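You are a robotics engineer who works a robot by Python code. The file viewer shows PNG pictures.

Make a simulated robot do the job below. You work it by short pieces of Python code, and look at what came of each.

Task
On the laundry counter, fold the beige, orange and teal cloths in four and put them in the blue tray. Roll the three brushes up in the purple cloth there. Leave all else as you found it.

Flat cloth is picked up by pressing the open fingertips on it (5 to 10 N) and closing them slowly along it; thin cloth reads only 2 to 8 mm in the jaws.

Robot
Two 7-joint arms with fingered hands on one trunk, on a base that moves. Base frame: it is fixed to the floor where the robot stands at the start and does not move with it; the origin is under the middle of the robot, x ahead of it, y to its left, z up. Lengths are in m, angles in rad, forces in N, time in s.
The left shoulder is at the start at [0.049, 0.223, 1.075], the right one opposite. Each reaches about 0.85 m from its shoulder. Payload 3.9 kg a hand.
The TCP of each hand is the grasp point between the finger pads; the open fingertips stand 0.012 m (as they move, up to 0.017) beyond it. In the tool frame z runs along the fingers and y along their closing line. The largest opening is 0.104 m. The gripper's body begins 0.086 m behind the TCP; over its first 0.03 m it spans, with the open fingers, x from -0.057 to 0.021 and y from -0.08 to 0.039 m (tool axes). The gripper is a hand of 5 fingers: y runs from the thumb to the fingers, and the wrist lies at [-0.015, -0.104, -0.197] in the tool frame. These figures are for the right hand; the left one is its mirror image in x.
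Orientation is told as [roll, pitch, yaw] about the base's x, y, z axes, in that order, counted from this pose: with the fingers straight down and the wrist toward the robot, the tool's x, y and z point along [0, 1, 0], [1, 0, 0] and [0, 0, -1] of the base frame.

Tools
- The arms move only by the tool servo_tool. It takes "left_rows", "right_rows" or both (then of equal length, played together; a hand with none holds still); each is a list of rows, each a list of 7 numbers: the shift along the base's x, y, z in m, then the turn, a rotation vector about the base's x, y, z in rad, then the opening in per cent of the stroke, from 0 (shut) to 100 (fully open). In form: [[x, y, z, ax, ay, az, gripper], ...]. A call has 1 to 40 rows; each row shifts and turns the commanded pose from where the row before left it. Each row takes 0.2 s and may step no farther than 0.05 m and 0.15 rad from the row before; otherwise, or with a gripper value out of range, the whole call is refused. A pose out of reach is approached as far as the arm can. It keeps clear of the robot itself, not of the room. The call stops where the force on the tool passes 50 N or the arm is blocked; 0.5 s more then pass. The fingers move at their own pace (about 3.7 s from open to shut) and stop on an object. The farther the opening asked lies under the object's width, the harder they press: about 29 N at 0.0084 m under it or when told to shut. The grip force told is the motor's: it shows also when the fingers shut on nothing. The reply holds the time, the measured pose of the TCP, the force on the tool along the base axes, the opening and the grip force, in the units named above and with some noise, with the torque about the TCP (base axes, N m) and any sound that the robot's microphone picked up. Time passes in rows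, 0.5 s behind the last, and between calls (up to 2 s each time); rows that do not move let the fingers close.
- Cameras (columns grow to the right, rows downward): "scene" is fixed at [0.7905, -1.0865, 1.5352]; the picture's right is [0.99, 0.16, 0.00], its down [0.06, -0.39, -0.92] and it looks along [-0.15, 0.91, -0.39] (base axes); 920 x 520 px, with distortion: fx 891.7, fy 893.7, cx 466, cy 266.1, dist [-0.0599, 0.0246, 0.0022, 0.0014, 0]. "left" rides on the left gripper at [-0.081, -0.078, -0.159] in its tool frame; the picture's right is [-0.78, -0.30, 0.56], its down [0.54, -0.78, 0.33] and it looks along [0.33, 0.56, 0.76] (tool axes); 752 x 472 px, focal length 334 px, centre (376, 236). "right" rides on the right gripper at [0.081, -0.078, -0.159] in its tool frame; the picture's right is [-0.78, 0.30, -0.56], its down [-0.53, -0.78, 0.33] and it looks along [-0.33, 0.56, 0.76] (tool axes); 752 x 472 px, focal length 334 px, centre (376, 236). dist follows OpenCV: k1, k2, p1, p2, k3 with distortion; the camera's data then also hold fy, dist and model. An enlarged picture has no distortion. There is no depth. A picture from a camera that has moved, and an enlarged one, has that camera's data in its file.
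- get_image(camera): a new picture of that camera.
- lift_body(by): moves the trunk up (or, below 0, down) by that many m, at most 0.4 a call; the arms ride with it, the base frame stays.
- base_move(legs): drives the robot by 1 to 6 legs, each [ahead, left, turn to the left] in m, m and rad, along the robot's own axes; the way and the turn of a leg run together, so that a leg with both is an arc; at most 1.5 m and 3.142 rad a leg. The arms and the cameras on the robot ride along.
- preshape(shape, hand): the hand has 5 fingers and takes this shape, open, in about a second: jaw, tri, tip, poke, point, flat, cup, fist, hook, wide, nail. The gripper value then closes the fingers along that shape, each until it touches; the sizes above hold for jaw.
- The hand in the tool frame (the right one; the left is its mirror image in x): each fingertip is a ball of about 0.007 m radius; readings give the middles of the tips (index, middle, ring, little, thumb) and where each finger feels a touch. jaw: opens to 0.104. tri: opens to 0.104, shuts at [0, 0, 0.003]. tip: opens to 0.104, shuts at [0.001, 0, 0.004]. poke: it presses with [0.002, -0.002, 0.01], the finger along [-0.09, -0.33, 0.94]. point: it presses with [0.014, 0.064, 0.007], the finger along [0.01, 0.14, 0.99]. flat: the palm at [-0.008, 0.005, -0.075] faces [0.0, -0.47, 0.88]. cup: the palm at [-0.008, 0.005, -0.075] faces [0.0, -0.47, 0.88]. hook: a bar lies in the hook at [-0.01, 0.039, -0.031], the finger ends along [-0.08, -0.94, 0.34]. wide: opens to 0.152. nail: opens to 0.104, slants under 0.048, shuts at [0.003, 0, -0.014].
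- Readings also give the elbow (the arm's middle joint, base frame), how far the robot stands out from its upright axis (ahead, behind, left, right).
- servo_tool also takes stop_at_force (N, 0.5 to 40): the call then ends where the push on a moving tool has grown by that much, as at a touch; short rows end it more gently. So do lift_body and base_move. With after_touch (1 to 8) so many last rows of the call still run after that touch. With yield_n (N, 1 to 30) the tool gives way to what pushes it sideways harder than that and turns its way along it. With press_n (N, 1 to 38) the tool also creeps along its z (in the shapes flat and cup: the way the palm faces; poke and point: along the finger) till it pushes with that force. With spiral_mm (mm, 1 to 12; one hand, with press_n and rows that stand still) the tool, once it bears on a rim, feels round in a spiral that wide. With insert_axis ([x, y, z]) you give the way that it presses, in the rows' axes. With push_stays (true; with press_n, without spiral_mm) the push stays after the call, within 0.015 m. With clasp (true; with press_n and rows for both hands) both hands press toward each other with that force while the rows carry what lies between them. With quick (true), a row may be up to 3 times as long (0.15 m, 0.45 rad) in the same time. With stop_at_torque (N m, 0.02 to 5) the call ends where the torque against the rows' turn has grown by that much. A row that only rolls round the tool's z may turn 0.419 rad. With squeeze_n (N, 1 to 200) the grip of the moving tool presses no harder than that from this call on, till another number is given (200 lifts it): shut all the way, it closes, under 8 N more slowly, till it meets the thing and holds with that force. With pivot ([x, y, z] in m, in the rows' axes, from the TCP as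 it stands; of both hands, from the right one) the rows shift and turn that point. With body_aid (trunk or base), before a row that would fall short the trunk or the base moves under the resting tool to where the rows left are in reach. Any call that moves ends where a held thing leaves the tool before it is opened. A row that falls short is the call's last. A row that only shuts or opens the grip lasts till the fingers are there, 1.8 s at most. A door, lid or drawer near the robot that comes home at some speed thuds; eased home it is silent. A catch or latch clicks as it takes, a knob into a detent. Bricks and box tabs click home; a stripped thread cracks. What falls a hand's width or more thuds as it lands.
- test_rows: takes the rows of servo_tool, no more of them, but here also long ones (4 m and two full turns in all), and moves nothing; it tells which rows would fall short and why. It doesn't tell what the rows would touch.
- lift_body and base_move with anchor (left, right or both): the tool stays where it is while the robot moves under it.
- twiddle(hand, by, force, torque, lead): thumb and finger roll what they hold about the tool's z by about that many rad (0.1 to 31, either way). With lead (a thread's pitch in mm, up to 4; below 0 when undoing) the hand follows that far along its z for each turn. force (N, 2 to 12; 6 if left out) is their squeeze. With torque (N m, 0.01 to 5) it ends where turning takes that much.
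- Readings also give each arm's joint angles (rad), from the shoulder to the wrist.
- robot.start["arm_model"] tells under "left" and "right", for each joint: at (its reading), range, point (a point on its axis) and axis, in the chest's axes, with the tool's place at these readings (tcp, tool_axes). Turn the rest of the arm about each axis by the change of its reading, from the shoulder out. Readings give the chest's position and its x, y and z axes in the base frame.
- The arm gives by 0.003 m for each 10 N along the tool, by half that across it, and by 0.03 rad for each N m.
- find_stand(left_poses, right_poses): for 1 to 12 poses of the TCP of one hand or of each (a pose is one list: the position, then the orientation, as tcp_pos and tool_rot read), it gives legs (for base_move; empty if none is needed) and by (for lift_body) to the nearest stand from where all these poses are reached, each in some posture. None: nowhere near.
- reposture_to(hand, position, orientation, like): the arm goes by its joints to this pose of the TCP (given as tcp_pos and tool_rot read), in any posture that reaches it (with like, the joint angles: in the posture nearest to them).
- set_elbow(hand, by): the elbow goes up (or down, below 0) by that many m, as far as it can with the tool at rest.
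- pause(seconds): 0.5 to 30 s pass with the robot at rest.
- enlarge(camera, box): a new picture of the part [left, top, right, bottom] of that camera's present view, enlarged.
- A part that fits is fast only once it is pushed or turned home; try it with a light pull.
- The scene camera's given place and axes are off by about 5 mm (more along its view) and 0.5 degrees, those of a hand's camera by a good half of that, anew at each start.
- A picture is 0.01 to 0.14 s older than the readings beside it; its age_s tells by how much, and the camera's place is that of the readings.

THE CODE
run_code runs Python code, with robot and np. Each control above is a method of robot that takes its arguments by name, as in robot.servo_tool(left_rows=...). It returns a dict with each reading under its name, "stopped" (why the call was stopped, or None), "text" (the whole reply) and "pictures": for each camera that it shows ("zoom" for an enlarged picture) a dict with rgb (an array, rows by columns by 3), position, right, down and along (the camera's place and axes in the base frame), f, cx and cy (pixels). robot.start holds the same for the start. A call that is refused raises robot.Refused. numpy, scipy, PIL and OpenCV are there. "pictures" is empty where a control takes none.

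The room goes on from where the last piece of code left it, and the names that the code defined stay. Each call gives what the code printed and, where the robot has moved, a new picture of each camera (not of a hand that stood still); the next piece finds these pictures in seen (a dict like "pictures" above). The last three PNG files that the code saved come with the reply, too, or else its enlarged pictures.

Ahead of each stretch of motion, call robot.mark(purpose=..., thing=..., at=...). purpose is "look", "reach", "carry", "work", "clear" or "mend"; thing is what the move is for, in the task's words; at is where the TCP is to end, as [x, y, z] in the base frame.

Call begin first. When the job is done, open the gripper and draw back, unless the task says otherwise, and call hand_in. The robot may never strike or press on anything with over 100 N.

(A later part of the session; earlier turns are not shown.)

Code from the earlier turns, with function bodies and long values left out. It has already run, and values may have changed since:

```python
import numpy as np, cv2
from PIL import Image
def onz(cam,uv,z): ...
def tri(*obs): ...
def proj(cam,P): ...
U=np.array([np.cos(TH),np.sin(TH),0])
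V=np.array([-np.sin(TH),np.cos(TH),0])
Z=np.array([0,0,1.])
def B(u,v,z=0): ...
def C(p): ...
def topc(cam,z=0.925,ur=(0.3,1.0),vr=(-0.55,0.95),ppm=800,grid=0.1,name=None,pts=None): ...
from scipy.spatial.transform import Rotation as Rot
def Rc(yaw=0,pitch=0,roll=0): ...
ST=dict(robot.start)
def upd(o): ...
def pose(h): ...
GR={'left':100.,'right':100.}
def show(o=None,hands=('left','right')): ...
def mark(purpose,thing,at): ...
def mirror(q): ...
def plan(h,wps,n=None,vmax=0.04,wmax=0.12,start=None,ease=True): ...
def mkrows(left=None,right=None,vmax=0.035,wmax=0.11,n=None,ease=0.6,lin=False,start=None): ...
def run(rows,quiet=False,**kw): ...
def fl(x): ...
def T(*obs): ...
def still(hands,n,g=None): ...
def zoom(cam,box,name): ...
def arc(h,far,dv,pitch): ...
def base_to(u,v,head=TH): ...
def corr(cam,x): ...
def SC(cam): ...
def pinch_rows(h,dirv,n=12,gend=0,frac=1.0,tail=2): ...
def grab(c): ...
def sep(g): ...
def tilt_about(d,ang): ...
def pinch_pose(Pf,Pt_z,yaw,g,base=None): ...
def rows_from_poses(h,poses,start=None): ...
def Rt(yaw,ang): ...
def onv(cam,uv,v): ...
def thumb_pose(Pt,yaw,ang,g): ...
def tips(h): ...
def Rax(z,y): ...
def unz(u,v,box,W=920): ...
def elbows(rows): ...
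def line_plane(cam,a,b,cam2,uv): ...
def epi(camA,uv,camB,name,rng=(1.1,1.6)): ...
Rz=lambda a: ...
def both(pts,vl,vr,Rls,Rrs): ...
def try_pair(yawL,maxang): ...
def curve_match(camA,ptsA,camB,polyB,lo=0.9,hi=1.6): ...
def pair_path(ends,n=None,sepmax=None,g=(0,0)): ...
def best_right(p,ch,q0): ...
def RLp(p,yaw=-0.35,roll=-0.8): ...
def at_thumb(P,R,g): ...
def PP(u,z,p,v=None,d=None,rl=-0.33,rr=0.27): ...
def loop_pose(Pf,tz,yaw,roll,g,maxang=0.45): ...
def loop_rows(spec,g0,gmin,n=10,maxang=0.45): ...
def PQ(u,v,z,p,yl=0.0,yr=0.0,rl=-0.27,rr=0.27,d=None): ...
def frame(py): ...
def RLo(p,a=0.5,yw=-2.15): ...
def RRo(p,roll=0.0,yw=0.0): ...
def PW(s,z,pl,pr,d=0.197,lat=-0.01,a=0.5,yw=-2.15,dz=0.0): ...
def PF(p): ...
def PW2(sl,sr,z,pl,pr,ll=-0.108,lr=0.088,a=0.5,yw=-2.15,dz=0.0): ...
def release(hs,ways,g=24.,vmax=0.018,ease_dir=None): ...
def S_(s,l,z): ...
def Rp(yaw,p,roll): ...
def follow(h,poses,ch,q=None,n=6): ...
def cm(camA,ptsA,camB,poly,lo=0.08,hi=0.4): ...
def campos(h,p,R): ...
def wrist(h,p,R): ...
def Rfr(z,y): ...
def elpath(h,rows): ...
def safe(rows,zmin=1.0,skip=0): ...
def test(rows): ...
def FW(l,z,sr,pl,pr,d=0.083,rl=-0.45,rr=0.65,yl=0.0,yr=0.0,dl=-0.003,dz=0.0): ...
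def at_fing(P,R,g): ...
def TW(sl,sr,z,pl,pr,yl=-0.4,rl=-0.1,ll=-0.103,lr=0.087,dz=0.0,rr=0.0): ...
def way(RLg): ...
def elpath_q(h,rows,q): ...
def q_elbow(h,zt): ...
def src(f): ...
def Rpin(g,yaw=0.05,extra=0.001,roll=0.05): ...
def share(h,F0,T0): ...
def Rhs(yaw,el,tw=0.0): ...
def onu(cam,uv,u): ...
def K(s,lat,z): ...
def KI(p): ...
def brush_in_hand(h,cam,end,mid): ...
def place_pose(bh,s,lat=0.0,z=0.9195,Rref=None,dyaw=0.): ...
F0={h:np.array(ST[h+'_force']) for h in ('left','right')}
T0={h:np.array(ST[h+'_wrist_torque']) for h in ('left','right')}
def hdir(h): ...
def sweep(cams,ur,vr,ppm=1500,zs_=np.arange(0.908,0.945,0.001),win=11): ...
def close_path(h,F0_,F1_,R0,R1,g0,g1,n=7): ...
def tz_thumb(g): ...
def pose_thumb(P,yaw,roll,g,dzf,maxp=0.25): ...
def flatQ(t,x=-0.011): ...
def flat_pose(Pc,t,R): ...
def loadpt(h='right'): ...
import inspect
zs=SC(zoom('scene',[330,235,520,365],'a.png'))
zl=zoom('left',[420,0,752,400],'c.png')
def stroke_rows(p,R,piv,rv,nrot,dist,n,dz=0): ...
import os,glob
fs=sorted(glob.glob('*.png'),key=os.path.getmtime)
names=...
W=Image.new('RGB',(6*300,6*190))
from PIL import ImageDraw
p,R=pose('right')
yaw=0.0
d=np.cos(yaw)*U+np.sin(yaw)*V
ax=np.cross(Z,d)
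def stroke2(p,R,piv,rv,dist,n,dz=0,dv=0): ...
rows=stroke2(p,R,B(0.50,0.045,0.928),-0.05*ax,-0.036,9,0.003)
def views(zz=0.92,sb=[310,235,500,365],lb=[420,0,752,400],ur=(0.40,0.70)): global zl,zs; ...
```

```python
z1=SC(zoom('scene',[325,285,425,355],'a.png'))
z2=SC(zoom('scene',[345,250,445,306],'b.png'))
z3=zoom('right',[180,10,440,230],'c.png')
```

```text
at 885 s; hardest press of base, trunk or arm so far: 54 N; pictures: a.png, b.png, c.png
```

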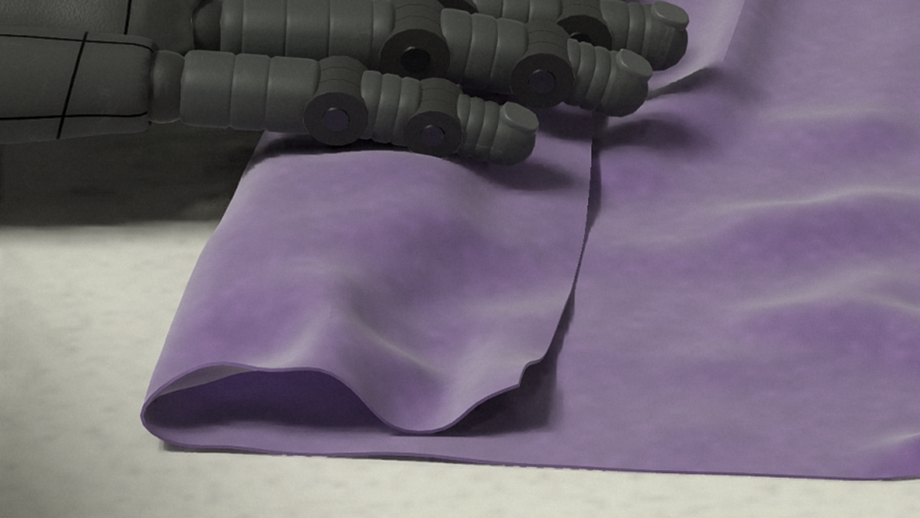

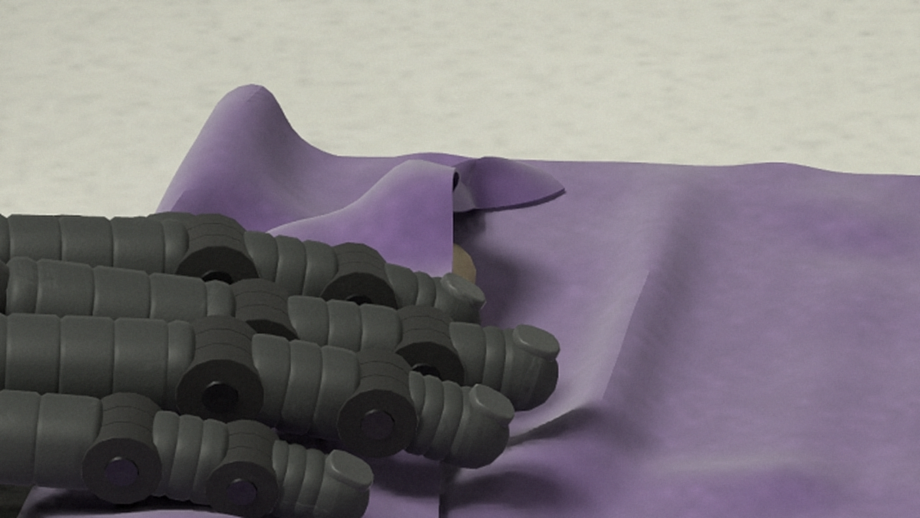

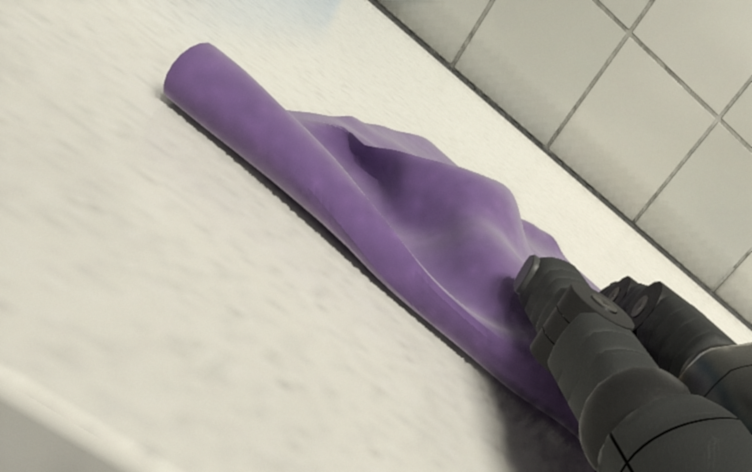

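```python
for nm,c,px,z in [('C left beige',z2,(468,262),0.921),('flap edge top left',z2,(452,168),0.93),('C right hump',z1,(345,280),0.927),('rear fold mid',z1,(215,240),0.921),('rear fold right',z1,(143,412),0.918),('flap edge r',z1,(588,230),0.915),('flap corner r',z1,(520,383),0.922)]:
    print(nm,np.round(C(onz(c,px,z)),3))
for nm,px,z in [('hump',(490,180),0.928),('dark',(355,135),0.925),('fold left',(165,85),0.916),('fold mid',(400,295),0.912),('fold mid2',(500,380),0.912)]:
    print(nm,np.round(C(onz(z3,px,z)),3))
zl=zoom('left',[600,120,752,360],'c.png')
b=topc(zl,0.926,(0.42,0.56),(0.04,0.21),5000,0.02,'b.png')
```

```text
C left beige [0.51  0.118 0.921]
flap edge top left [0.508 0.14  0.93 ]
C right hump [ 0.451 -0.049  0.927]
rear fold mid [ 0.424 -0.017  0.921]
rear fold right [ 0.411 -0.084  0.918]
flap edge r [ 0.5   -0.009  0.915]
flap corner r [ 0.484 -0.088  0.922]
hump [0.565 0.124 0.928]
dark [0.5   0.162 0.925]
fold left [0.463 0.195 0.916]
fold mid [0.453 0.128 0.912]
fold mid2 [0.446 0.098 0.912]
at 885 s; hardest press of base, trunk or arm so far: 54 N; pictures: c.png, b.png
```

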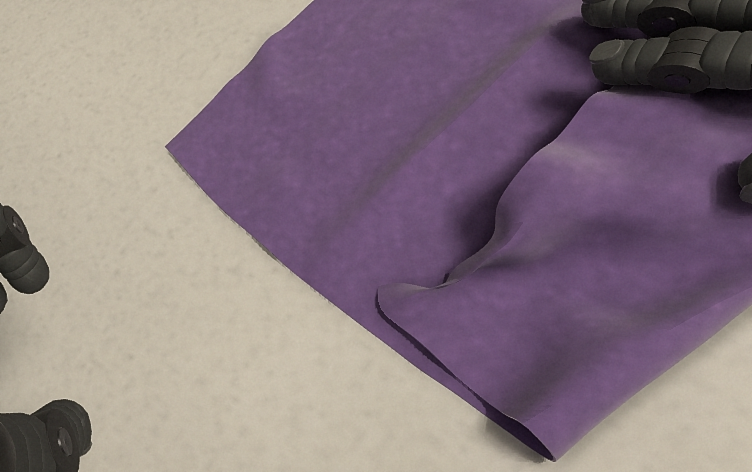

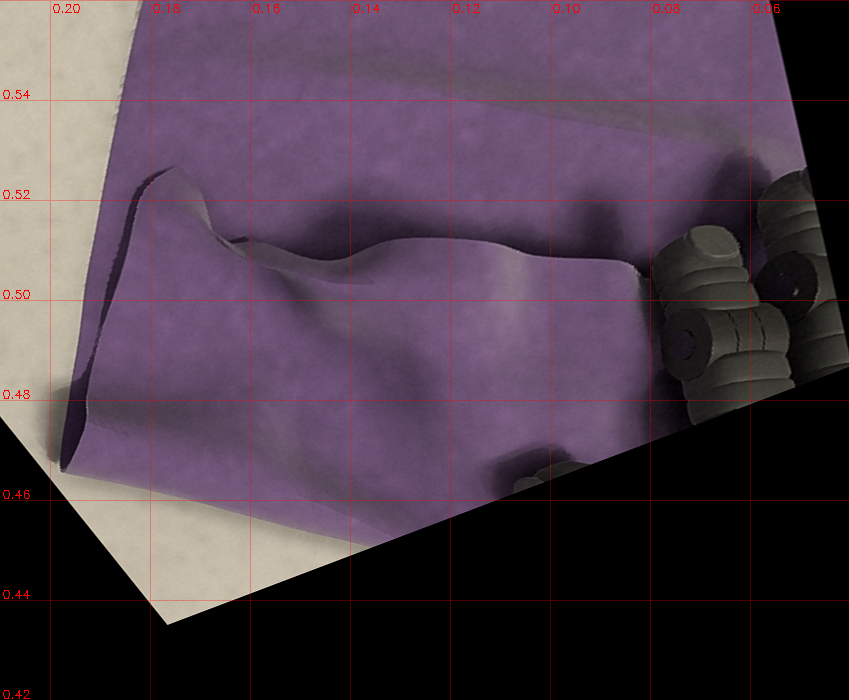

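```python
z2=SC(zoom('scene',[375,255,425,290],'a.png'))
im=z2['rgb'].astype(float);Image.fromarray(np.clip(255*(im/255)**0.6,0,255).astype(np.uint8)).save('a.png')
print(C(z3['position']))
for zz in (0.928,0.932,0.936,0.94,0.944):
    print(zz,np.round(C(onz(z3,(490,180),zz)),3),np.round(C(onz(z3,(515,200),zz)),3),np.round(C(onz(z3,(400,150),zz)),3),np.round(C(onz(z3,(355,135),zz)),3))
zl=zoom('left',[670,140,752,260],'c.png')
im=zl['rgb'].astype(float);Image.fromarray(np.clip(255*(im/255)**0.7*1.2,0,255).astype(np.uint8)).save('c.png')
print(C(zl['position']))
```

```text
[0.28466209 0.12906896 0.9726    ]
0.928 [0.565 0.124 0.928] [0.565 0.113 0.928] [0.507 0.15  0.928] [0.486 0.16  0.928]
0.932 [0.539 0.125 0.932] [0.54  0.115 0.932] [0.487 0.149 0.932] [0.468 0.157 0.932]
0.936 [0.514 0.125 0.936] [0.515 0.116 0.936] [0.467 0.147 0.936] [0.45  0.154 0.936]
0.94 [0.489 0.126 0.94 ] [0.49  0.117 0.94 ] [0.447 0.145 0.94 ] [0.432 0.151 0.94 ]
0.944 [0.464 0.126 0.944] [0.464 0.119 0.944] [0.427 0.143 0.944] [0.414 0.149 0.944]
[0.46172652 0.25053302 1.1578    ]
at 885 s; hardest press of base, trunk or arm so far: 54 N; pictures: a.png, c.png
```

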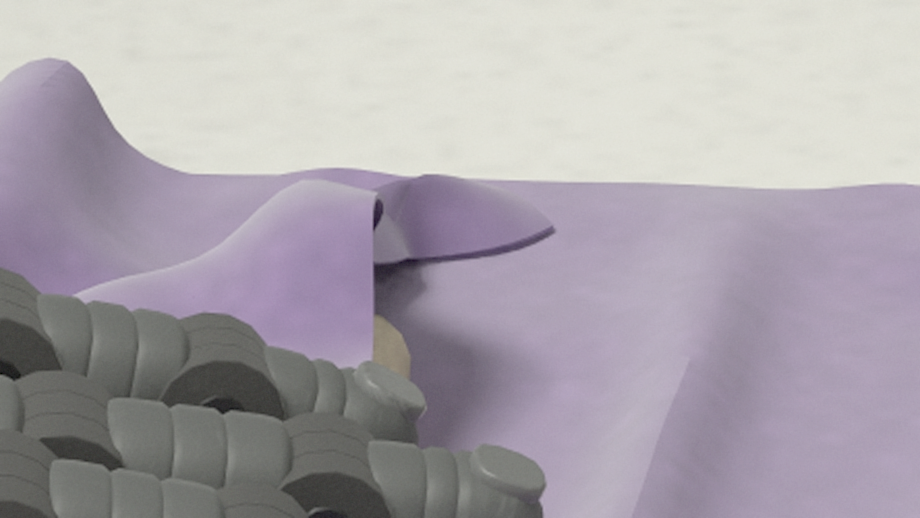

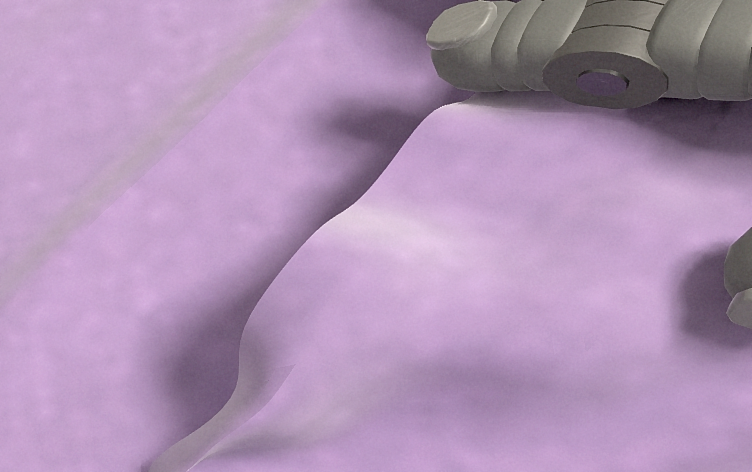

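```python
print(ST['left_fingertips'],GR)
RL=Rp(-0.45,0.45,-0.05)
it=np.array(ST['left_fingertips'][0]).copy();it[1]+=0.052*0.11
def at_idx(P,R,it): return P-R@it
pre=at_idx(B(0.530,0.109,0.945),RL,it)
end=at_idx(B(0.494,0.116,0.9215),RL,it)
mid=at_idx(B(0.545,0.17,0.985),Rp(-0.47,0.25,-0.07),it)
rows=mkrows(left=[(mid,Rp(-0.47,0.25,-0.07),40),(pre,RL,45)],vmax=0.025,wmax=0.09)
print(len(rows['left_rows']),safe(rows,1.06))
r2=mkrows(left=[(mid,Rp(-0.47,0.25,-0.07),40),(pre,RL,45),(end,RL,45)],vmax=0.025,wmax=0.09);print(safe(r2,1.06))
for k,t in enumerate(ST['left_fingertips']):
    t=np.array(t).copy();t[1]+=0.052*0.11*(1 if k<4 else -1);print(np.round(C(end+RL@t),3))
print('cam',C(end+RL@np.array([-0.081,-0.078,-0.159])))
```

```text
[[-0.0054, 0.0251, 0.0047], [0.0115, 0.0248, 0.004], [0.0272, 0.025, -0.0009], [0.0431, 0.027, -0.0118], [-0.0001, -0.0248, 0.0032]] {'left': 34.0, 'right': 100}
8 rows: every row is in reach
left_rows lowest elbow 1.141 end [0.37 0.42 1.16]
8 True
10 rows: every row is in reach
left_rows lowest elbow 1.141 end [0.37 0.44 1.15]
True
[0.494 0.116 0.922]
[0.501 0.131 0.921]
[0.51  0.145 0.925]
[0.522 0.157 0.933]
[0.447 0.145 0.949]
cam [0.44199966 0.0663518  1.1194542 ]
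at 885 s; hardest press of base, trunk or arm so far: 54 N; pictures: scene
```

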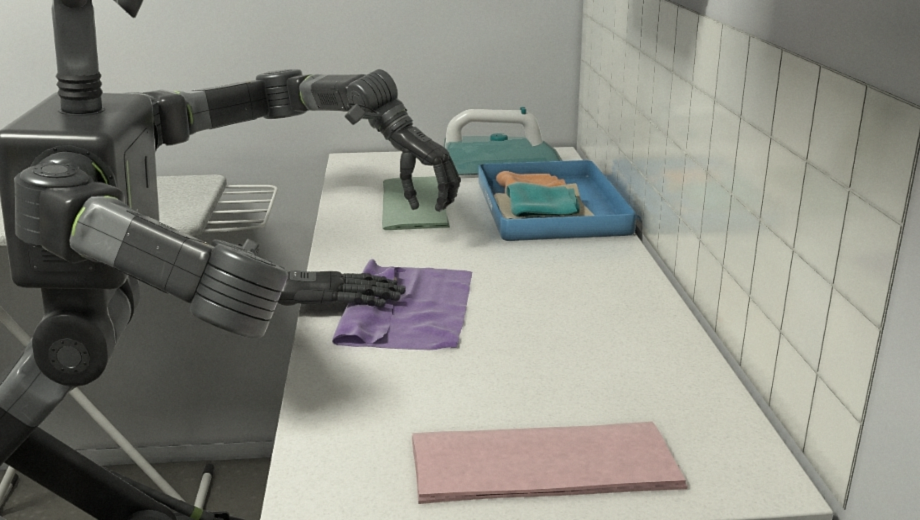

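```python
mark('reach','front brush in the purple cloth',pre)
o=run(rows)
print(tips('left'))
F0['left']=np.array(ST['left_force']);T0['left']=np.array(ST['left_wrist_torque'])
z2=SC(zoom('scene',[355,235,465,300],'a.png'))
```

```text
t 887.4 stopped: None []
left uvz [0.5094 0.1238 0.9623] rpy [-0.05  0.45 -0.45] F [-1.  -0.5  0.2] w 0.0452 g 0.0 elb [0.37 0.42 1.16] q [ 1.71  0.19 -1.52  1.33  1.53 -1.48  0.72]
  >> left joints allow a turn about the tool's z of: [1.571, -1.571] | hardest press of base, trunk or arm so far: 54 N | stops so far: 3
[[0.5295 0.1079 0.9447]
 [0.5368 0.1232 0.9446]
 [0.5465 0.1368 0.9478]
 [0.5586 0.1485 0.9567]
 [0.4831 0.1377 0.9735]]
at 887 s; hardest press of base, trunk or arm so far: 54 N; pictures: scene, left, a.png
```

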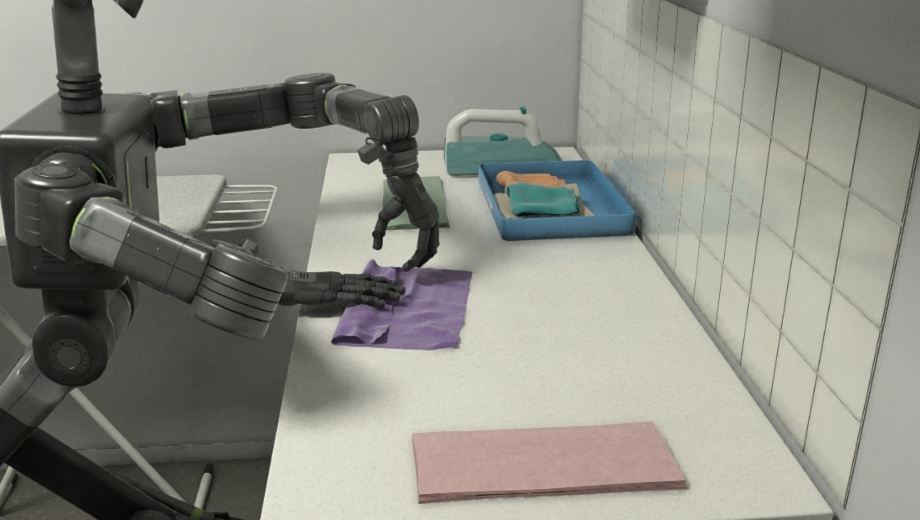

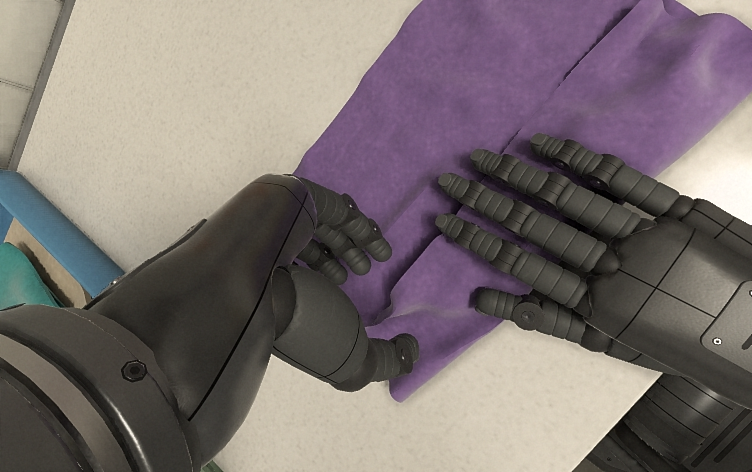

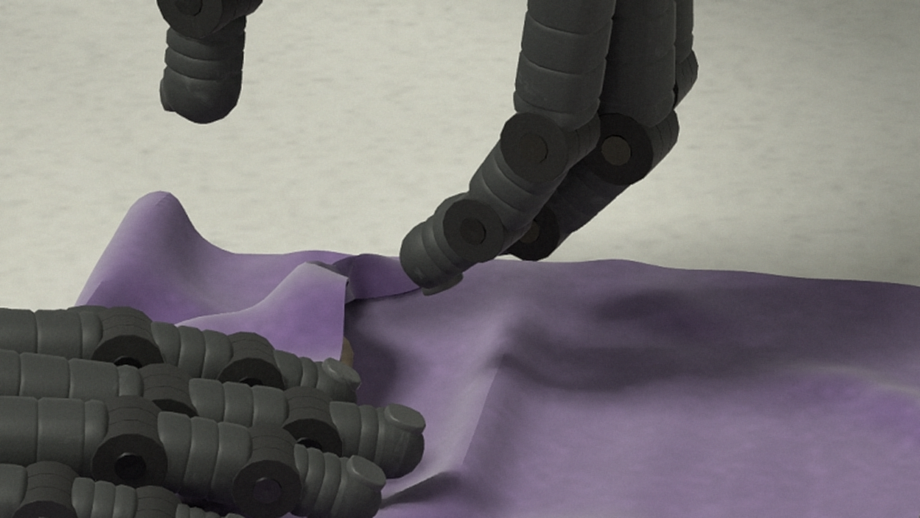

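```python
l=grab('left')
b=topc(l,0.925,(0.38,0.66),(-0.14,0.22),3000,0.02,'b.png')
zl=zoom('left',[340,160,560,340],'c.png')
```

```text
at 887 s; hardest press of base, trunk or arm so far: 54 N; pictures: b.png, c.png
```

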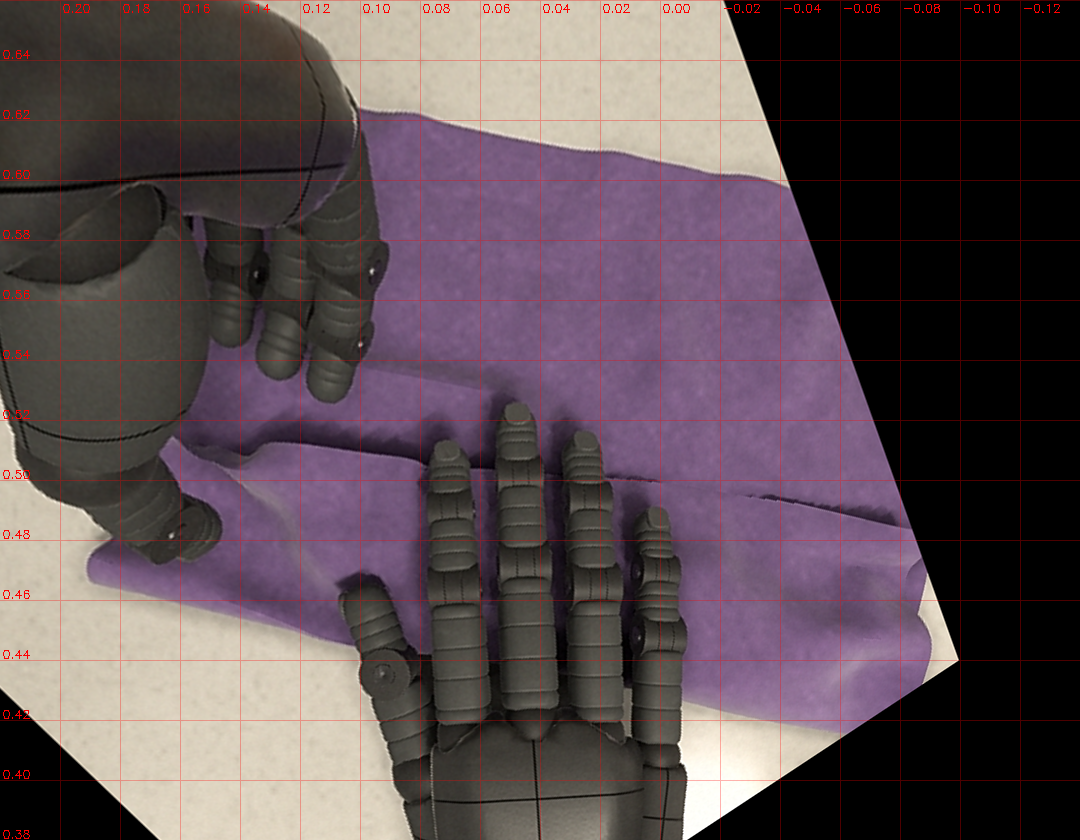

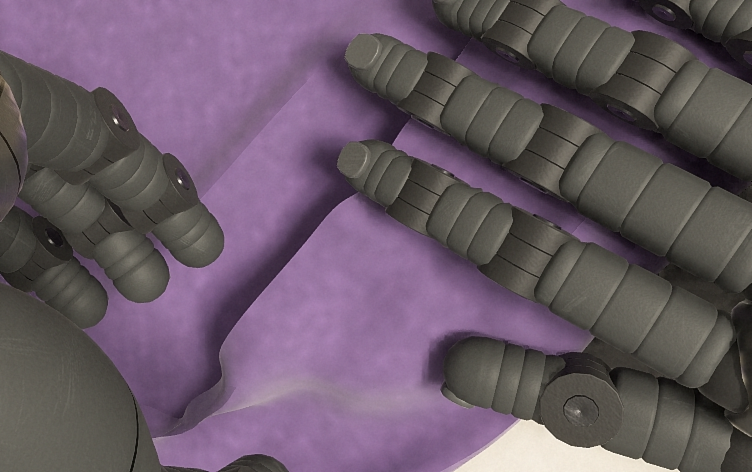

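```python
it=np.array(ST['left_fingertips'][0])
w=[(at_idx(B(0.525,0.110,0.926),RL,it),RL,45),(at_idx(B(0.517,0.111,0.9215),RL,it),RL,45),(at_idx(B(0.494,0.116,0.9215),RL,it),RL,45)]
rows=mkrows(left=w,vmax=0.007)
mark('work','front brush in the purple cloth',w[-1][0])
o=run(rows,stop_at_force=5)
print(tips('left'));print(tips('right'), C(ST['right_force']))
l=grab('left')
b=topc(l,0.925,(0.38,0.66),(-0.14,0.22),3000,0.02,'b.png')
z2=SC(zoom('scene',[325,240,485,355],'a.png'))
```

```text
t 890.0 stopped: None [('left_touch', [[-0.0082, 0.0268, 0.0066], None, None, None, None])]
left uvz [0.4738 0.1322 0.9395] rpy [-0.05  0.45 -0.45] F [-0.4 -0.7 -0.3] w 0.0466 g 0.0 elb [0.37 0.44 1.15] q [ 1.69  0.26 -1.55  1.53  1.5  -1.44  0.84]
  >> left_touch: [[-0.0082, 0.0268, 0.0066], -, -, -, -] | left joints allow a turn about the tool's z of: [1.92, -1.745] | hardest press of base, trunk or arm so far: 54 N | stops so far: 3
[[0.4951 0.1158 0.9234]
 [0.5012 0.1315 0.9219]
 [0.5109 0.1452 0.9251]
 [0.523  0.1568 0.934 ]
 [0.4474 0.1461 0.9506]]
[[0.5039 0.0709 0.9309]
 [0.5166 0.0486 0.9293]
 [0.5075 0.0256 0.9297]
 [0.4835 0.0028 0.929 ]
 [0.4583 0.0969 0.9333]] [-0.47556798  0.95070242  2.2       ]
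at 890 s; hardest press of base, trunk or arm so far: 54 N; pictures: scene, left, b.png, a.png
```

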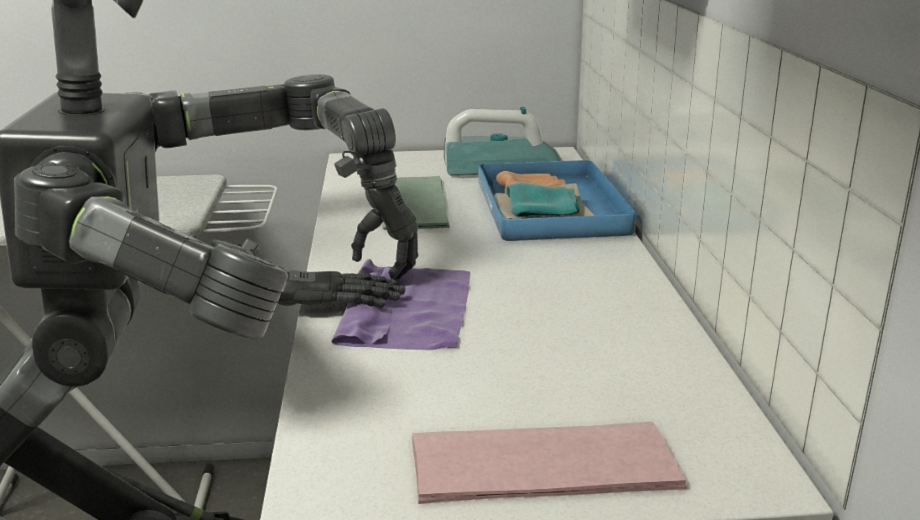

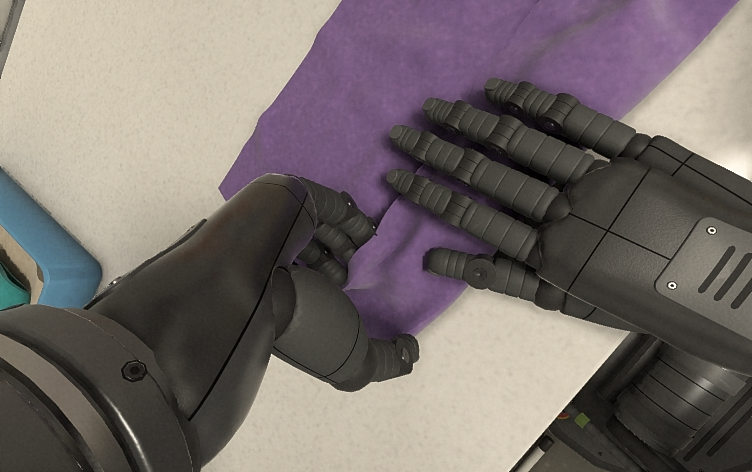

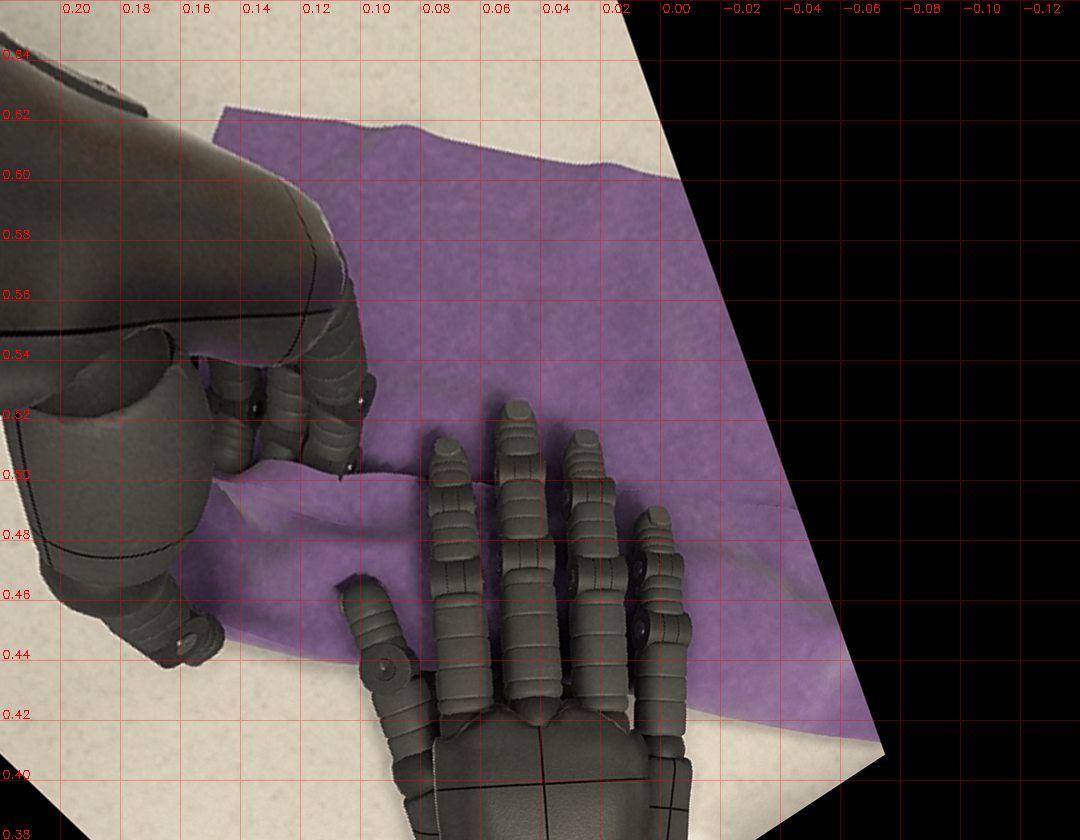

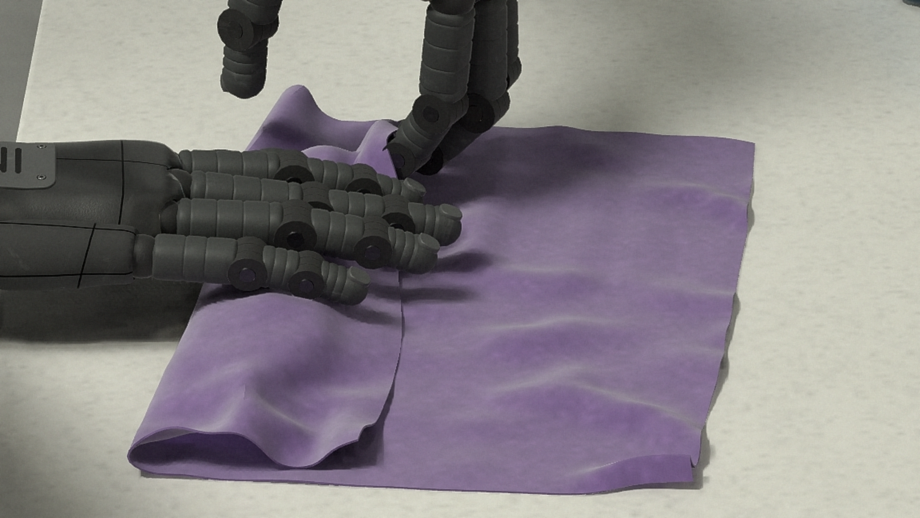

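```python
z2=SC(zoom('scene',[315,265,415,321],'a.png'))
zl=zoom('left',[380,60,680,330],'c.png')
print(ST['right_fingertips'])
```

```text
[[0.012, 0.0959, -0.0249], [-0.0109, 0.1058, -0.0189], [-0.0334, 0.0973, -0.0247], [-0.055, 0.075, -0.0362], [0.0403, 0.0572, -0.0465]]
at 890 s; hardest press of base, trunk or arm so far: 54 N; pictures: a.png, c.png
```

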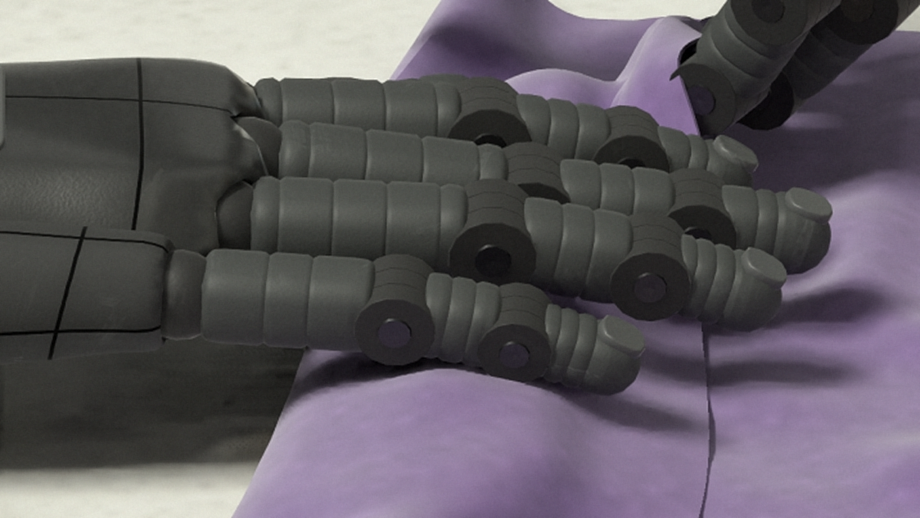

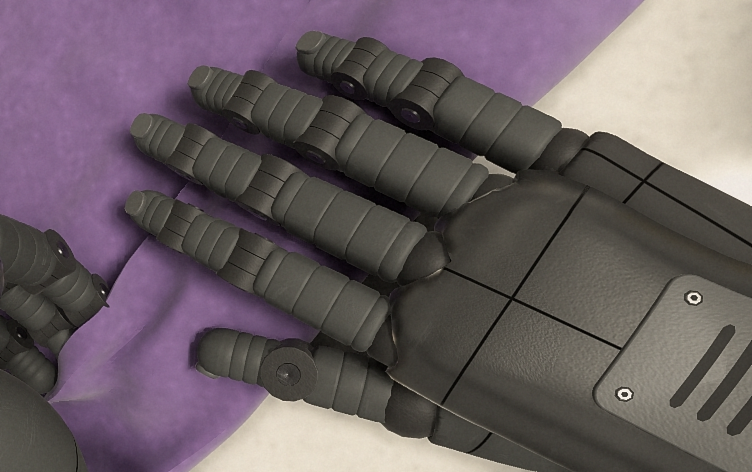

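```python
T=tips('right');Tb=np.array([B(*t) for t in T])
print(np.round(proj(z2,Tb)));print(np.round(proj(zl,Tb)))
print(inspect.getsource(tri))
pts={'l_tip':((605,357),(316,52)),'l_dip':((517,334),(362,68)),'l_pip':((396,310),(427,93)),'l_mcp':((183,295),(570,152)),
'r_tip':((745,293),(208,88)),'r_dip':((655,266),(254,103)),'r_pip':((497,236),(328,132)),'r_mcp':((236,215),(492,205)),
'm_tip':((795,235),(151,137)),'m_dip':((703,213),(196,155)),'m_pip':((532,184),(265,185)),'m_mcp':((258,153),(425,262)),
'i_tip':((725,175),(146,210)),'i_dip':((632,148),(186,228)),'i_pip':((490,120),(248,260)),'i_mcp':((245,112),(385,335))}
J={}
for k,(a,b) in pts.items():
    r_=tri([(z2,a),(zl,b)]) if tri.__code__.co_argcount==1 else tri(z2,a,zl,b)
    r_=r_[0] if isinstance(r_,tuple) else r_
    J[k]=C(r_);print(k,np.round(J[k],4))
```

```text
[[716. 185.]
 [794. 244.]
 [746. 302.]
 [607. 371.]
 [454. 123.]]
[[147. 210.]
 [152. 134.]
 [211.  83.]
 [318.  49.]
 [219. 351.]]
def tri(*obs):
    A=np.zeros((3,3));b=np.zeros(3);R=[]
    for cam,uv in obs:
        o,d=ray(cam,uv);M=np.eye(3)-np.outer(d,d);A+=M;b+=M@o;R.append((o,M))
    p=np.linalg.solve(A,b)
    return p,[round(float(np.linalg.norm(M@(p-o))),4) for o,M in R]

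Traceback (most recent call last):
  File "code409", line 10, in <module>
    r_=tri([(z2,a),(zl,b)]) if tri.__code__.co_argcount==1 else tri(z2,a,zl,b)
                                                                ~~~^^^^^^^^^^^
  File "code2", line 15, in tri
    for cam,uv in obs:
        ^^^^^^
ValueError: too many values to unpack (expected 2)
at 890 s; hardest press of base, trunk or arm so far: 54 N; pictures: none, as the robot has not moved
```

```python
for k,(a,b) in pts.items():
    r_,e=tri((z2,(a[0],a[1]+10)),(zl,b))
    J[k]=C(r_);print(k,np.round(J[k],4),e)
print(T)
```

```text
l_tip [0.4834 0.0038 0.9291] [0.0003, 0.0003]
l_dip [0.4686 0.004  0.934 ] [0.0001, 0.0001]
l_pip [0.4489 0.0046 0.9392] [0.0002, 0.0002]
l_mcp [0.4131 0.0046 0.9439] [0.0007, 0.0007]
r_tip [0.5076 0.0273 0.9286] [0.0003, 0.0003]
r_dip [0.4914 0.0263 0.9346] [0.0009, 0.0009]
r_pip [0.4657 0.0257 0.9421] [0.0001, 0.0001]
r_mcp [0.4214 0.025  0.9487] [0.001, 0.001]
m_tip [0.5166 0.0496 0.9285] [0.0001, 0.0001]
m_dip [0.4996 0.0482 0.9337] [0.0014, 0.0014]
m_pip [0.4723 0.0467 0.9419] [0.0004, 0.0004]
m_mcp [0.4257 0.045  0.9507] [0.0001, 0.0001]
i_tip [0.5048 0.0712 0.9304] [0.0006, 0.0006]
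i_dip [0.4885 0.0693 0.9372] [0.0009, 0.0009]
i_pip [0.4648 0.0678 0.9447] [0.0002, 0.0002]
i_mcp [0.423  0.066  0.9491] [0.0001, 0.0001]
[[0.5039 0.0709 0.9309]
 [0.5166 0.0486 0.9293]
 [0.5075 0.0256 0.9297]
 [0.4835 0.0028 0.929 ]
 [0.4583 0.0969 0.9333]]
at 890 s; hardest press of base, trunk or arm so far: 54 N; pictures: none, as the robot has not moved
```

```python
p_,R_=pose('right')
def tool(c): return R_.T@(B(*c)-p_)
FM={}
for f,i in (('i',0),('m',1),('r',2),('l',3)):
    FM[f]=[(tool(T[i]),0.0072),(tool(J[f+'_dip']),0.0077),(tool(J[f+'_pip']),0.0083),(tool(J[f+'_mcp']),0.0088)]
FM['t']=[(tool(T[4]),0.008),(tool((0.438,0.091,0.9355)),0.0095),(tool((0.405,0.086,0.937)),0.01)]
FM['p']=[(tool((0.405,0.008,0.946)),0.011),(tool((0.35,0.015,0.947)),0.014)]
def dens(f):
    P=np.array([a for a,b in FM[f]]);r=np.array([b for a,b in FM[f]]);s=np.r_[0,np.cumsum(np.linalg.norm(np.diff(P,axis=0),axis=1))];x=np.linspace(0,s[-1],60)
    return np.stack([np.interp(x,s,P[:,k]) for k in range(3)],1),np.interp(x,s,r)
FD={f:dens(f) for f in FM}
Rlev=Rz(-0.03)@R_   # present attitude with yaw zero
def Rh(yawrel,tilt,roll,yaw=0.0):
    return Rz(yaw)@Rot.from_rotvec(tilt*V).as_matrix()@Rot.from_rotvec(roll*U).as_matrix()@Rz(yawrel)@Rlev
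mt=FM['m'][0][0]
def need(R,x,rad=0.0085,zc=0.919):
    # x: brush centre behind the middle tip; returns needed z of middle tip for each finger, and lateral place
    out={}
    for f,(P,r) in FD.items():
        Q=np.array([C(q) for q in (P-mt)@R.T]);dx=Q[:,0]+x;ok=np.abs(dx)<r+rad
        if ok.any():
            h=zc+np.sqrt((r[ok]+rad)**2-dx[ok]**2)-Q[ok,2];k=np.argmax(h);out[f]=(h[k],Q[ok,1][k])
    return out
def low(R):
    return {f:min(C(R@(q-mt))[2]-rr for q,rr in zip(*FD[f])) for f in FD}
for yr,tilt,roll in [(0,0,0),(0,0,-0.05),(0.3,0,0),(0.3,0,-0.05),(0.55,0,0),(0.55,0.05,-0.05)]:
    R=Rh(yr,tilt,roll);print('yr',yr,tilt,roll,{k:round(v*1000) for k,v in low(R).items()})
    for x in (0.01,0.02,0.03,0.04,0.05,0.06,0.07,0.08,0.09):
        o=need(R,x);print('  ',x,{k:(round((v[0]-0.9)*1000,1),round(v[1]*1000)) for k,v in o.items()})
```

```text
(np.float64(30.5), 0), 'r': (np.float64(32.1), -22), 'l': (np.float64(25.4), -45)}
   0.03 {'i': (np.float64(27.5), 22), 'm': (np.float64(27.8), 0), 'r': (np.float64(29.4), -22), 'l': (np.float64(34.4), -45)}
   0.04 {'i': (np.float64(24.3), 21), 'm': (np.float64(25.0), 0), 'r': (np.float64(26.7), -21), 'l': (np.float64(34.0), -45)}
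   0.05 {'i': (np.float64(21.4), 21), 'm': (np.float64(22.4), -1), 'r': (np.float64(24.0), -21), 'l': (np.float64(31.0), -44), 't': (np.float64(30.0), 50)}
   0.06 {'i': (np.float64(19.6), 21), 'm': (np.float64(20.6), -1), 'r': (np.float64(22.0), -21), 'l': (np.float64(28.4), -43), 't': (np.float64(31.4), 49)}
   0.07 {'i': (np.float64(18.7), 21), 'm': (np.float64(18.9), -1), 'r': (np.float64(20.6), -21), 'l': (np.float64(26.1), -42), 't': (np.float64(31.1), 47)}
   0.08 {'i': (np.float64(17.8), 20), 'm': (np.float64(17.1), -1), 'r': (np.float64(19.3), -21), 'l': (np.float64(24.7), -42), 't': (np.float64(30.7), 45)}
   0.09 {'i': (np.float64(16.9), 20), 'm': (np.float64(15.3), -1), 'r': (np.float64(17.9), -21), 'l': (np.float64(23.5), -41), 't': (np.float64(30.4), 43)}
yr 0 0 -0.05 {'i': -7, 'm': -7, 'r': -6, 'l': -5, 't': -7, 'p': 5}
   0.01 {'i': (np.float64(34.1), 23), 'm': (np.float64(32.8), 0), 'r': (np.float64(33.2), -23)}
   0.02 {'i': (np.float64(32.3), 23), 'm': (np.float64(30.5), 0), 'r': (np.float64(31.0), -22), 'l': (np.float64(23.2), -45)}
   0.03 {'i': (np.float64(28.6), 22), 'm': (np.float64(27.8), 0), 'r': (np.float64(28.3), -21), 'l': (np.float64(32.1), -45)}
   0.04 {'i': (np.float64(25.4), 22), 'm': (np.float64(25.0), 0), 'r': (np.float64(25.6), -21), 'l': (np.float64(31.8), -45)}
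   0.05 {'i': (np.float64(22.5), 22), 'm': (np.float64(22.4), 0), 'r': (np.float64(23.0), -21), 'l': (np.float64(28.8), -43), 't': (np.float64(32.5), 50)}
   0.06 {'i': (np.float64(20.7), 21), 'm': (np.float64(20.6), 0), 'r': (np.float64(21.0), -21), 'l': (np.float64(26.3), -42), 't': (np.float64(33.9), 49)}
   0.07 {'i': (np.float64(19.8), 21), 'm': (np.float64(18.8), 0), 'r': (np.float64(19.6), -20), 'l': (np.float64(24.0), -42), 't': (np.float64(33.4), 47)}
   0.08 {'i': (np.float64(18.8), 21), 'm': (np.float64(17.1), 0), 'r': (np.float64(18.2), -20), 'l': (np.float64(22.6), -41), 't': (np.float64(33.0), 45)}
   0.09 {'i': (np.float64(17.9), 21), 'm': (np.float64(15.3), 0), 'r': (np.float64(16.9), -20), 'l': (np.float64(21.5), -41), 't': (np.float64(32.6), 44)}
yr 0.3 0 0 {'i': -6, 'm': -7, 'r': -7, 'l': -7, 't': -4, 'p': 4}
   0.01 {'i': (np.float64(30.8), 18), 'm': (np.float64(32.7), -2), 'r': (np.float64(32.8), -25), 'l': (np.float64(31.7), -53)}
   0.02 {'i': (np.float64(33.0), 18), 'm': (np.float64(30.3), -5), 'r': (np.float64(30.0), -27), 'l': (np.float64(35.0), -53)}
   0.03 {'i': (np.float64(29.6), 16), 'm': (np.float64(27.4), -8), 'r': (np.float64(27.2), -31), 'l': (np.float64(32.6), -54)}
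   0.04 {'i': (np.float64(25.8), 12), 'm': (np.float64(24.5), -11), 'r': (np.float64(24.5), -33), 'l': (np.float64(29.6), -56)}
   0.05 {'i': (np.float64(22.7), 8), 'm': (np.float64(22.0), -15), 'r': (np.float64(22.2), -37), 'l': (np.float64(27.2), -59)}
   0.06 {'i': (np.float64(20.0), 4), 'm': (np.float64(20.1), -18), 'r': (np.float64(20.7), -40), 'l': (np.float64(25.2), -62), 't': (np.float64(28.8), 31)}
   0.07 {'i': (np.float64(19.0), 0), 'm': (np.float64(18.3), -22), 'r': (np.float64(19.3), -43), 'l': (np.float64(24.0), -65), 't': (np.float64(31.5), 31)}
   0.08 {'i': (np.float64(18.0), -3), 'm': (np.float64(16.4), -24), 'r': (np.float64(17.9), -46), 'l': (np.float64(22.8), -67), 't': (np.float64(31.1), 25), 'p': (np.float64(12.3), -69)}
   0.09 {'i': (np.float64(17.1), -6), 'm': (np.float64(14.6), -28), 'r': (np.float64(16.3), -48), 'l': (np.float64(21.6), -70), 't': (np.float64(30.7), 19), 'p': (np.float64(20.6), -69)}
yr 0.3 0 -0.05 {'i': -7, 'm': -7, 'r': -6, 'l': -5, 't': -6, 'p': 8}
   0.01 {'i': (np.float64(31.7), 18), 'm': (np.float64(32.6), -2), 'r': (np.float64(31.6), -25), 'l': (np.float64(29.0), -53)}
   0.02 {'i': (np.float64(33.9), 18), 'm': (np.float64(30.1), -5), 'r': (np.float64(28.7), -27), 'l': (np.float64(32.3), -53)}
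   0.03 {'i': (np.float64(30.4), 16), 'm': (np.float64(27.0), -7), 'r': (np.float64(25.7), -30), 'l': (np.float64(29.9), -54)}
   0.04 {'i': (np.float64(26.4), 12), 'm': (np.float64(23.9), -11), 'r': (np.float64(22.8), -33), 'l': (np.float64(26.8), -56)}
   0.05 {'i': (np.float64(23.1), 9), 'm': (np.float64(21.3), -14), 'r': (np.float64(20.3), -36), 'l': (np.float64(24.3), -58)}
   0.06 {'i': (np.float64(20.2), 4), 'm': (np.float64(19.2), -18), 'r': (np.float64(18.8), -39), 'l': (np.float64(22.1), -61), 't': (np.float64(30.3), 31)}
   0.07 {'i': (np.float64(19.1), 1), 'm': (np.float64(17.2), -21), 'r': (np.float64(17.2), -42), 'l': (np.float64(20.8), -64), 't': (np.float64(33.0), 31)}
   0.08 {'i': (np.float64(17.9), -2), 'm': (np.float64(15.2), -23), 'r': (np.float64(15.6), -45), 'l': (np.float64(19.4), -66), 't': (np.float64(32.3), 25), 'p': (np.float64(8.9), -68)}
   0.09 {'i': (np.float64(16.8), -5), 'm': (np.float64(13.2), -27), 'r': (np.float64(13.9), -47), 'l': (np.float64(18.1), -69), 't': (np.float64(31.7), 19), 'p': (np.float64(17.2), -68)}
yr 0.55 0 0 {'i': -6, 'm': -7, 'r': -7, 'l': -7, 't': -4, 'p': 4}
   0.01 {'i': (np.float64(27.4), 13), 'm': (np.float64(32.6), -3), 'r': (np.float64(30.9), -29), 'l': (np.float64(34.5), -56)}
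   0.02 {'i': (np.float64(33.0), 13), 'm': (np.float64(29.8), -9), 'r': (np.float64(27.8), -35), 'l': (np.float64(31.2), -61)}
   0.03 {'i': (np.float64(31.1), 12), 'm': (np.float64(26.5), -15), 'r': (np.float64(24.7), -41), 'l': (np.float64(28.3), -66)}
   0.04 {'i': (np.float64(26.5), 5), 'm': (np.float64(23.2), -22), 'r': (np.float64(22.1), -48), 'l': (np.float64(25.6), -71)}
   0.05 {'i': (np.float64(22.9), -3), 'm': (np.float64(20.9), -29), 'r': (np.float64(20.5), -53), 'l': (np.float64(24.2), -78)}
   0.06 {'i': (np.float64(19.9), -11), 'm': (np.float64(18.8), -35), 'r': (np.float64(18.9), -59), 'l': (np.float64(22.9), -84), 't': (np.float64(22.7), 13), 'p': (np.float64(12.4), -91)}
   0.07 {'i': (np.float64(18.8), -18), 'm': (np.float64(16.7), -42), 'r': (np.float64(17.3), -66), 'l': (np.float64(21.6), -90), 't': (np.float64(30.8), 13), 'p': (np.float64(20.6), -91)}
   0.08 {'i': (np.float64(17.7), -24), 'm': (np.float64(14.6), -47), 'r': (np.float64(14.3), -68), 'l': (np.float64(16.8), -90), 't': (np.float64(31.3), 8), 'p': (np.float64(21.9), -92)}
   0.09 {'i': (np.float64(16.6), -31), 'm': (np.float64(9.2), -48), 't': (np.float64(30.8), -2), 'p': (np.float64(22.3), -96)}
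yr 0.55 0.05 -0.05 {'i': -5, 'm': -7, 'r': -6, 'l': -4, 't': -1, 'p': 14}
   0.01 {'i': (np.float64(27.0), 13), 'm': (np.float64(32.1), -3), 'r': (np.float64(29.1), -28), 'l': (np.float64(31.3), -56)}
   0.02 {'i': (np.float64(32.5), 13), 'm': (np.float64(28.6), -9), 'r': (np.float64(25.2), -34), 'l': (np.float64(27.4), -60)}
   0.03 {'i': (np.float64(30.5), 13), 'm': (np.float64(24.4), -15), 'r': (np.float64(21.2), -39), 'l': (np.float64(23.6), -65)}
   0.04 {'i': (np.float64(25.0), 6), 'm': (np.float64(20.2), -21), 'r': (np.float64(17.7), -47), 'l': (np.float64(20.1), -70)}
   0.05 {'i': (np.float64(20.4), -2), 'm': (np.float64(17.0), -29), 'r': (np.float64(15.3), -53), 'l': (np.float64(17.9), -77)}
   0.06 {'i': (np.float64(16.3), -10), 'm': (np.float64(14.0), -34), 'r': (np.float64(12.9), -59), 'l': (np.float64(15.7), -83), 't': (np.float64(20.1), 13), 'p': (np.float64(5.8), -90)}
   0.07 {'i': (np.float64(14.4), -16), 'm': (np.float64(11.1), -41), 'r': (np.float64(10.5), -65), 'l': (np.float64(13.6), -88), 't': (np.float64(27.8), 13), 'p': (np.float64(12.7), -90)}
   0.08 {'i': (np.float64(12.5), -23), 'm': (np.float64(8.2), -46), 'r': (np.float64(6.6), -67), 'l': (np.float64(7.9), -89), 't': (np.float64(27.8), 10), 'p': (np.float64(13.3), -91)}
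   0.09 {'i': (np.float64(10.6), -29), 'm': (np.float64(1.3), -47), 't': (np.float64(26.3), -1), 'p': (np.float64(13.0), -95)}
at 890 s; hardest press of base, trunk or arm so far: 54 N; pictures: none, as the robot has not moved
```

```python
RLv=Rp(-0.6,0.0,-0.1)
w=[(at_idx(B(0.516,0.110,0.924),RL,it),RL,45),(at_idx(B(0.535,0.118,0.945),RL,it),RL,45),(B(0.545,0.19,0.995),Rp(-0.52,0.25,-0.07),42),(B(0.575,0.275,1.0),RLv,38)]
rows=mkrows(left=w,vmax=0.018,wmax=0.07)
print(len(rows['left_rows']),safe(rows,1.06))
mark('clear','front brush in the purple cloth',w[-1][0])
o=run(rows)
views(lb=[420,0,752,400])
```

```text
14 rows: every row is in reach
left_rows lowest elbow 1.139 end [0.3  0.58 1.14]
14 True
t 894.2 stopped: None []
left uvz [0.5741 0.275  0.9992] rpy [-0.1  -0.   -0.59] F [-0.8 -0.7  0.7] w 0.0412 g 0.1 elb [0.3  0.58 1.14] q [ 1.65  0.74 -1.39  1.62  1.47 -1.1   0.34]
  >> left joints allow a turn about the tool's z of: [1.745, -2.793] | hardest press of base, trunk or arm so far: 54 N | stops so far: 3
at 894 s; hardest press of base, trunk or arm so far: 54 N; pictures: scene, left, a.png, c.png, b.png
```

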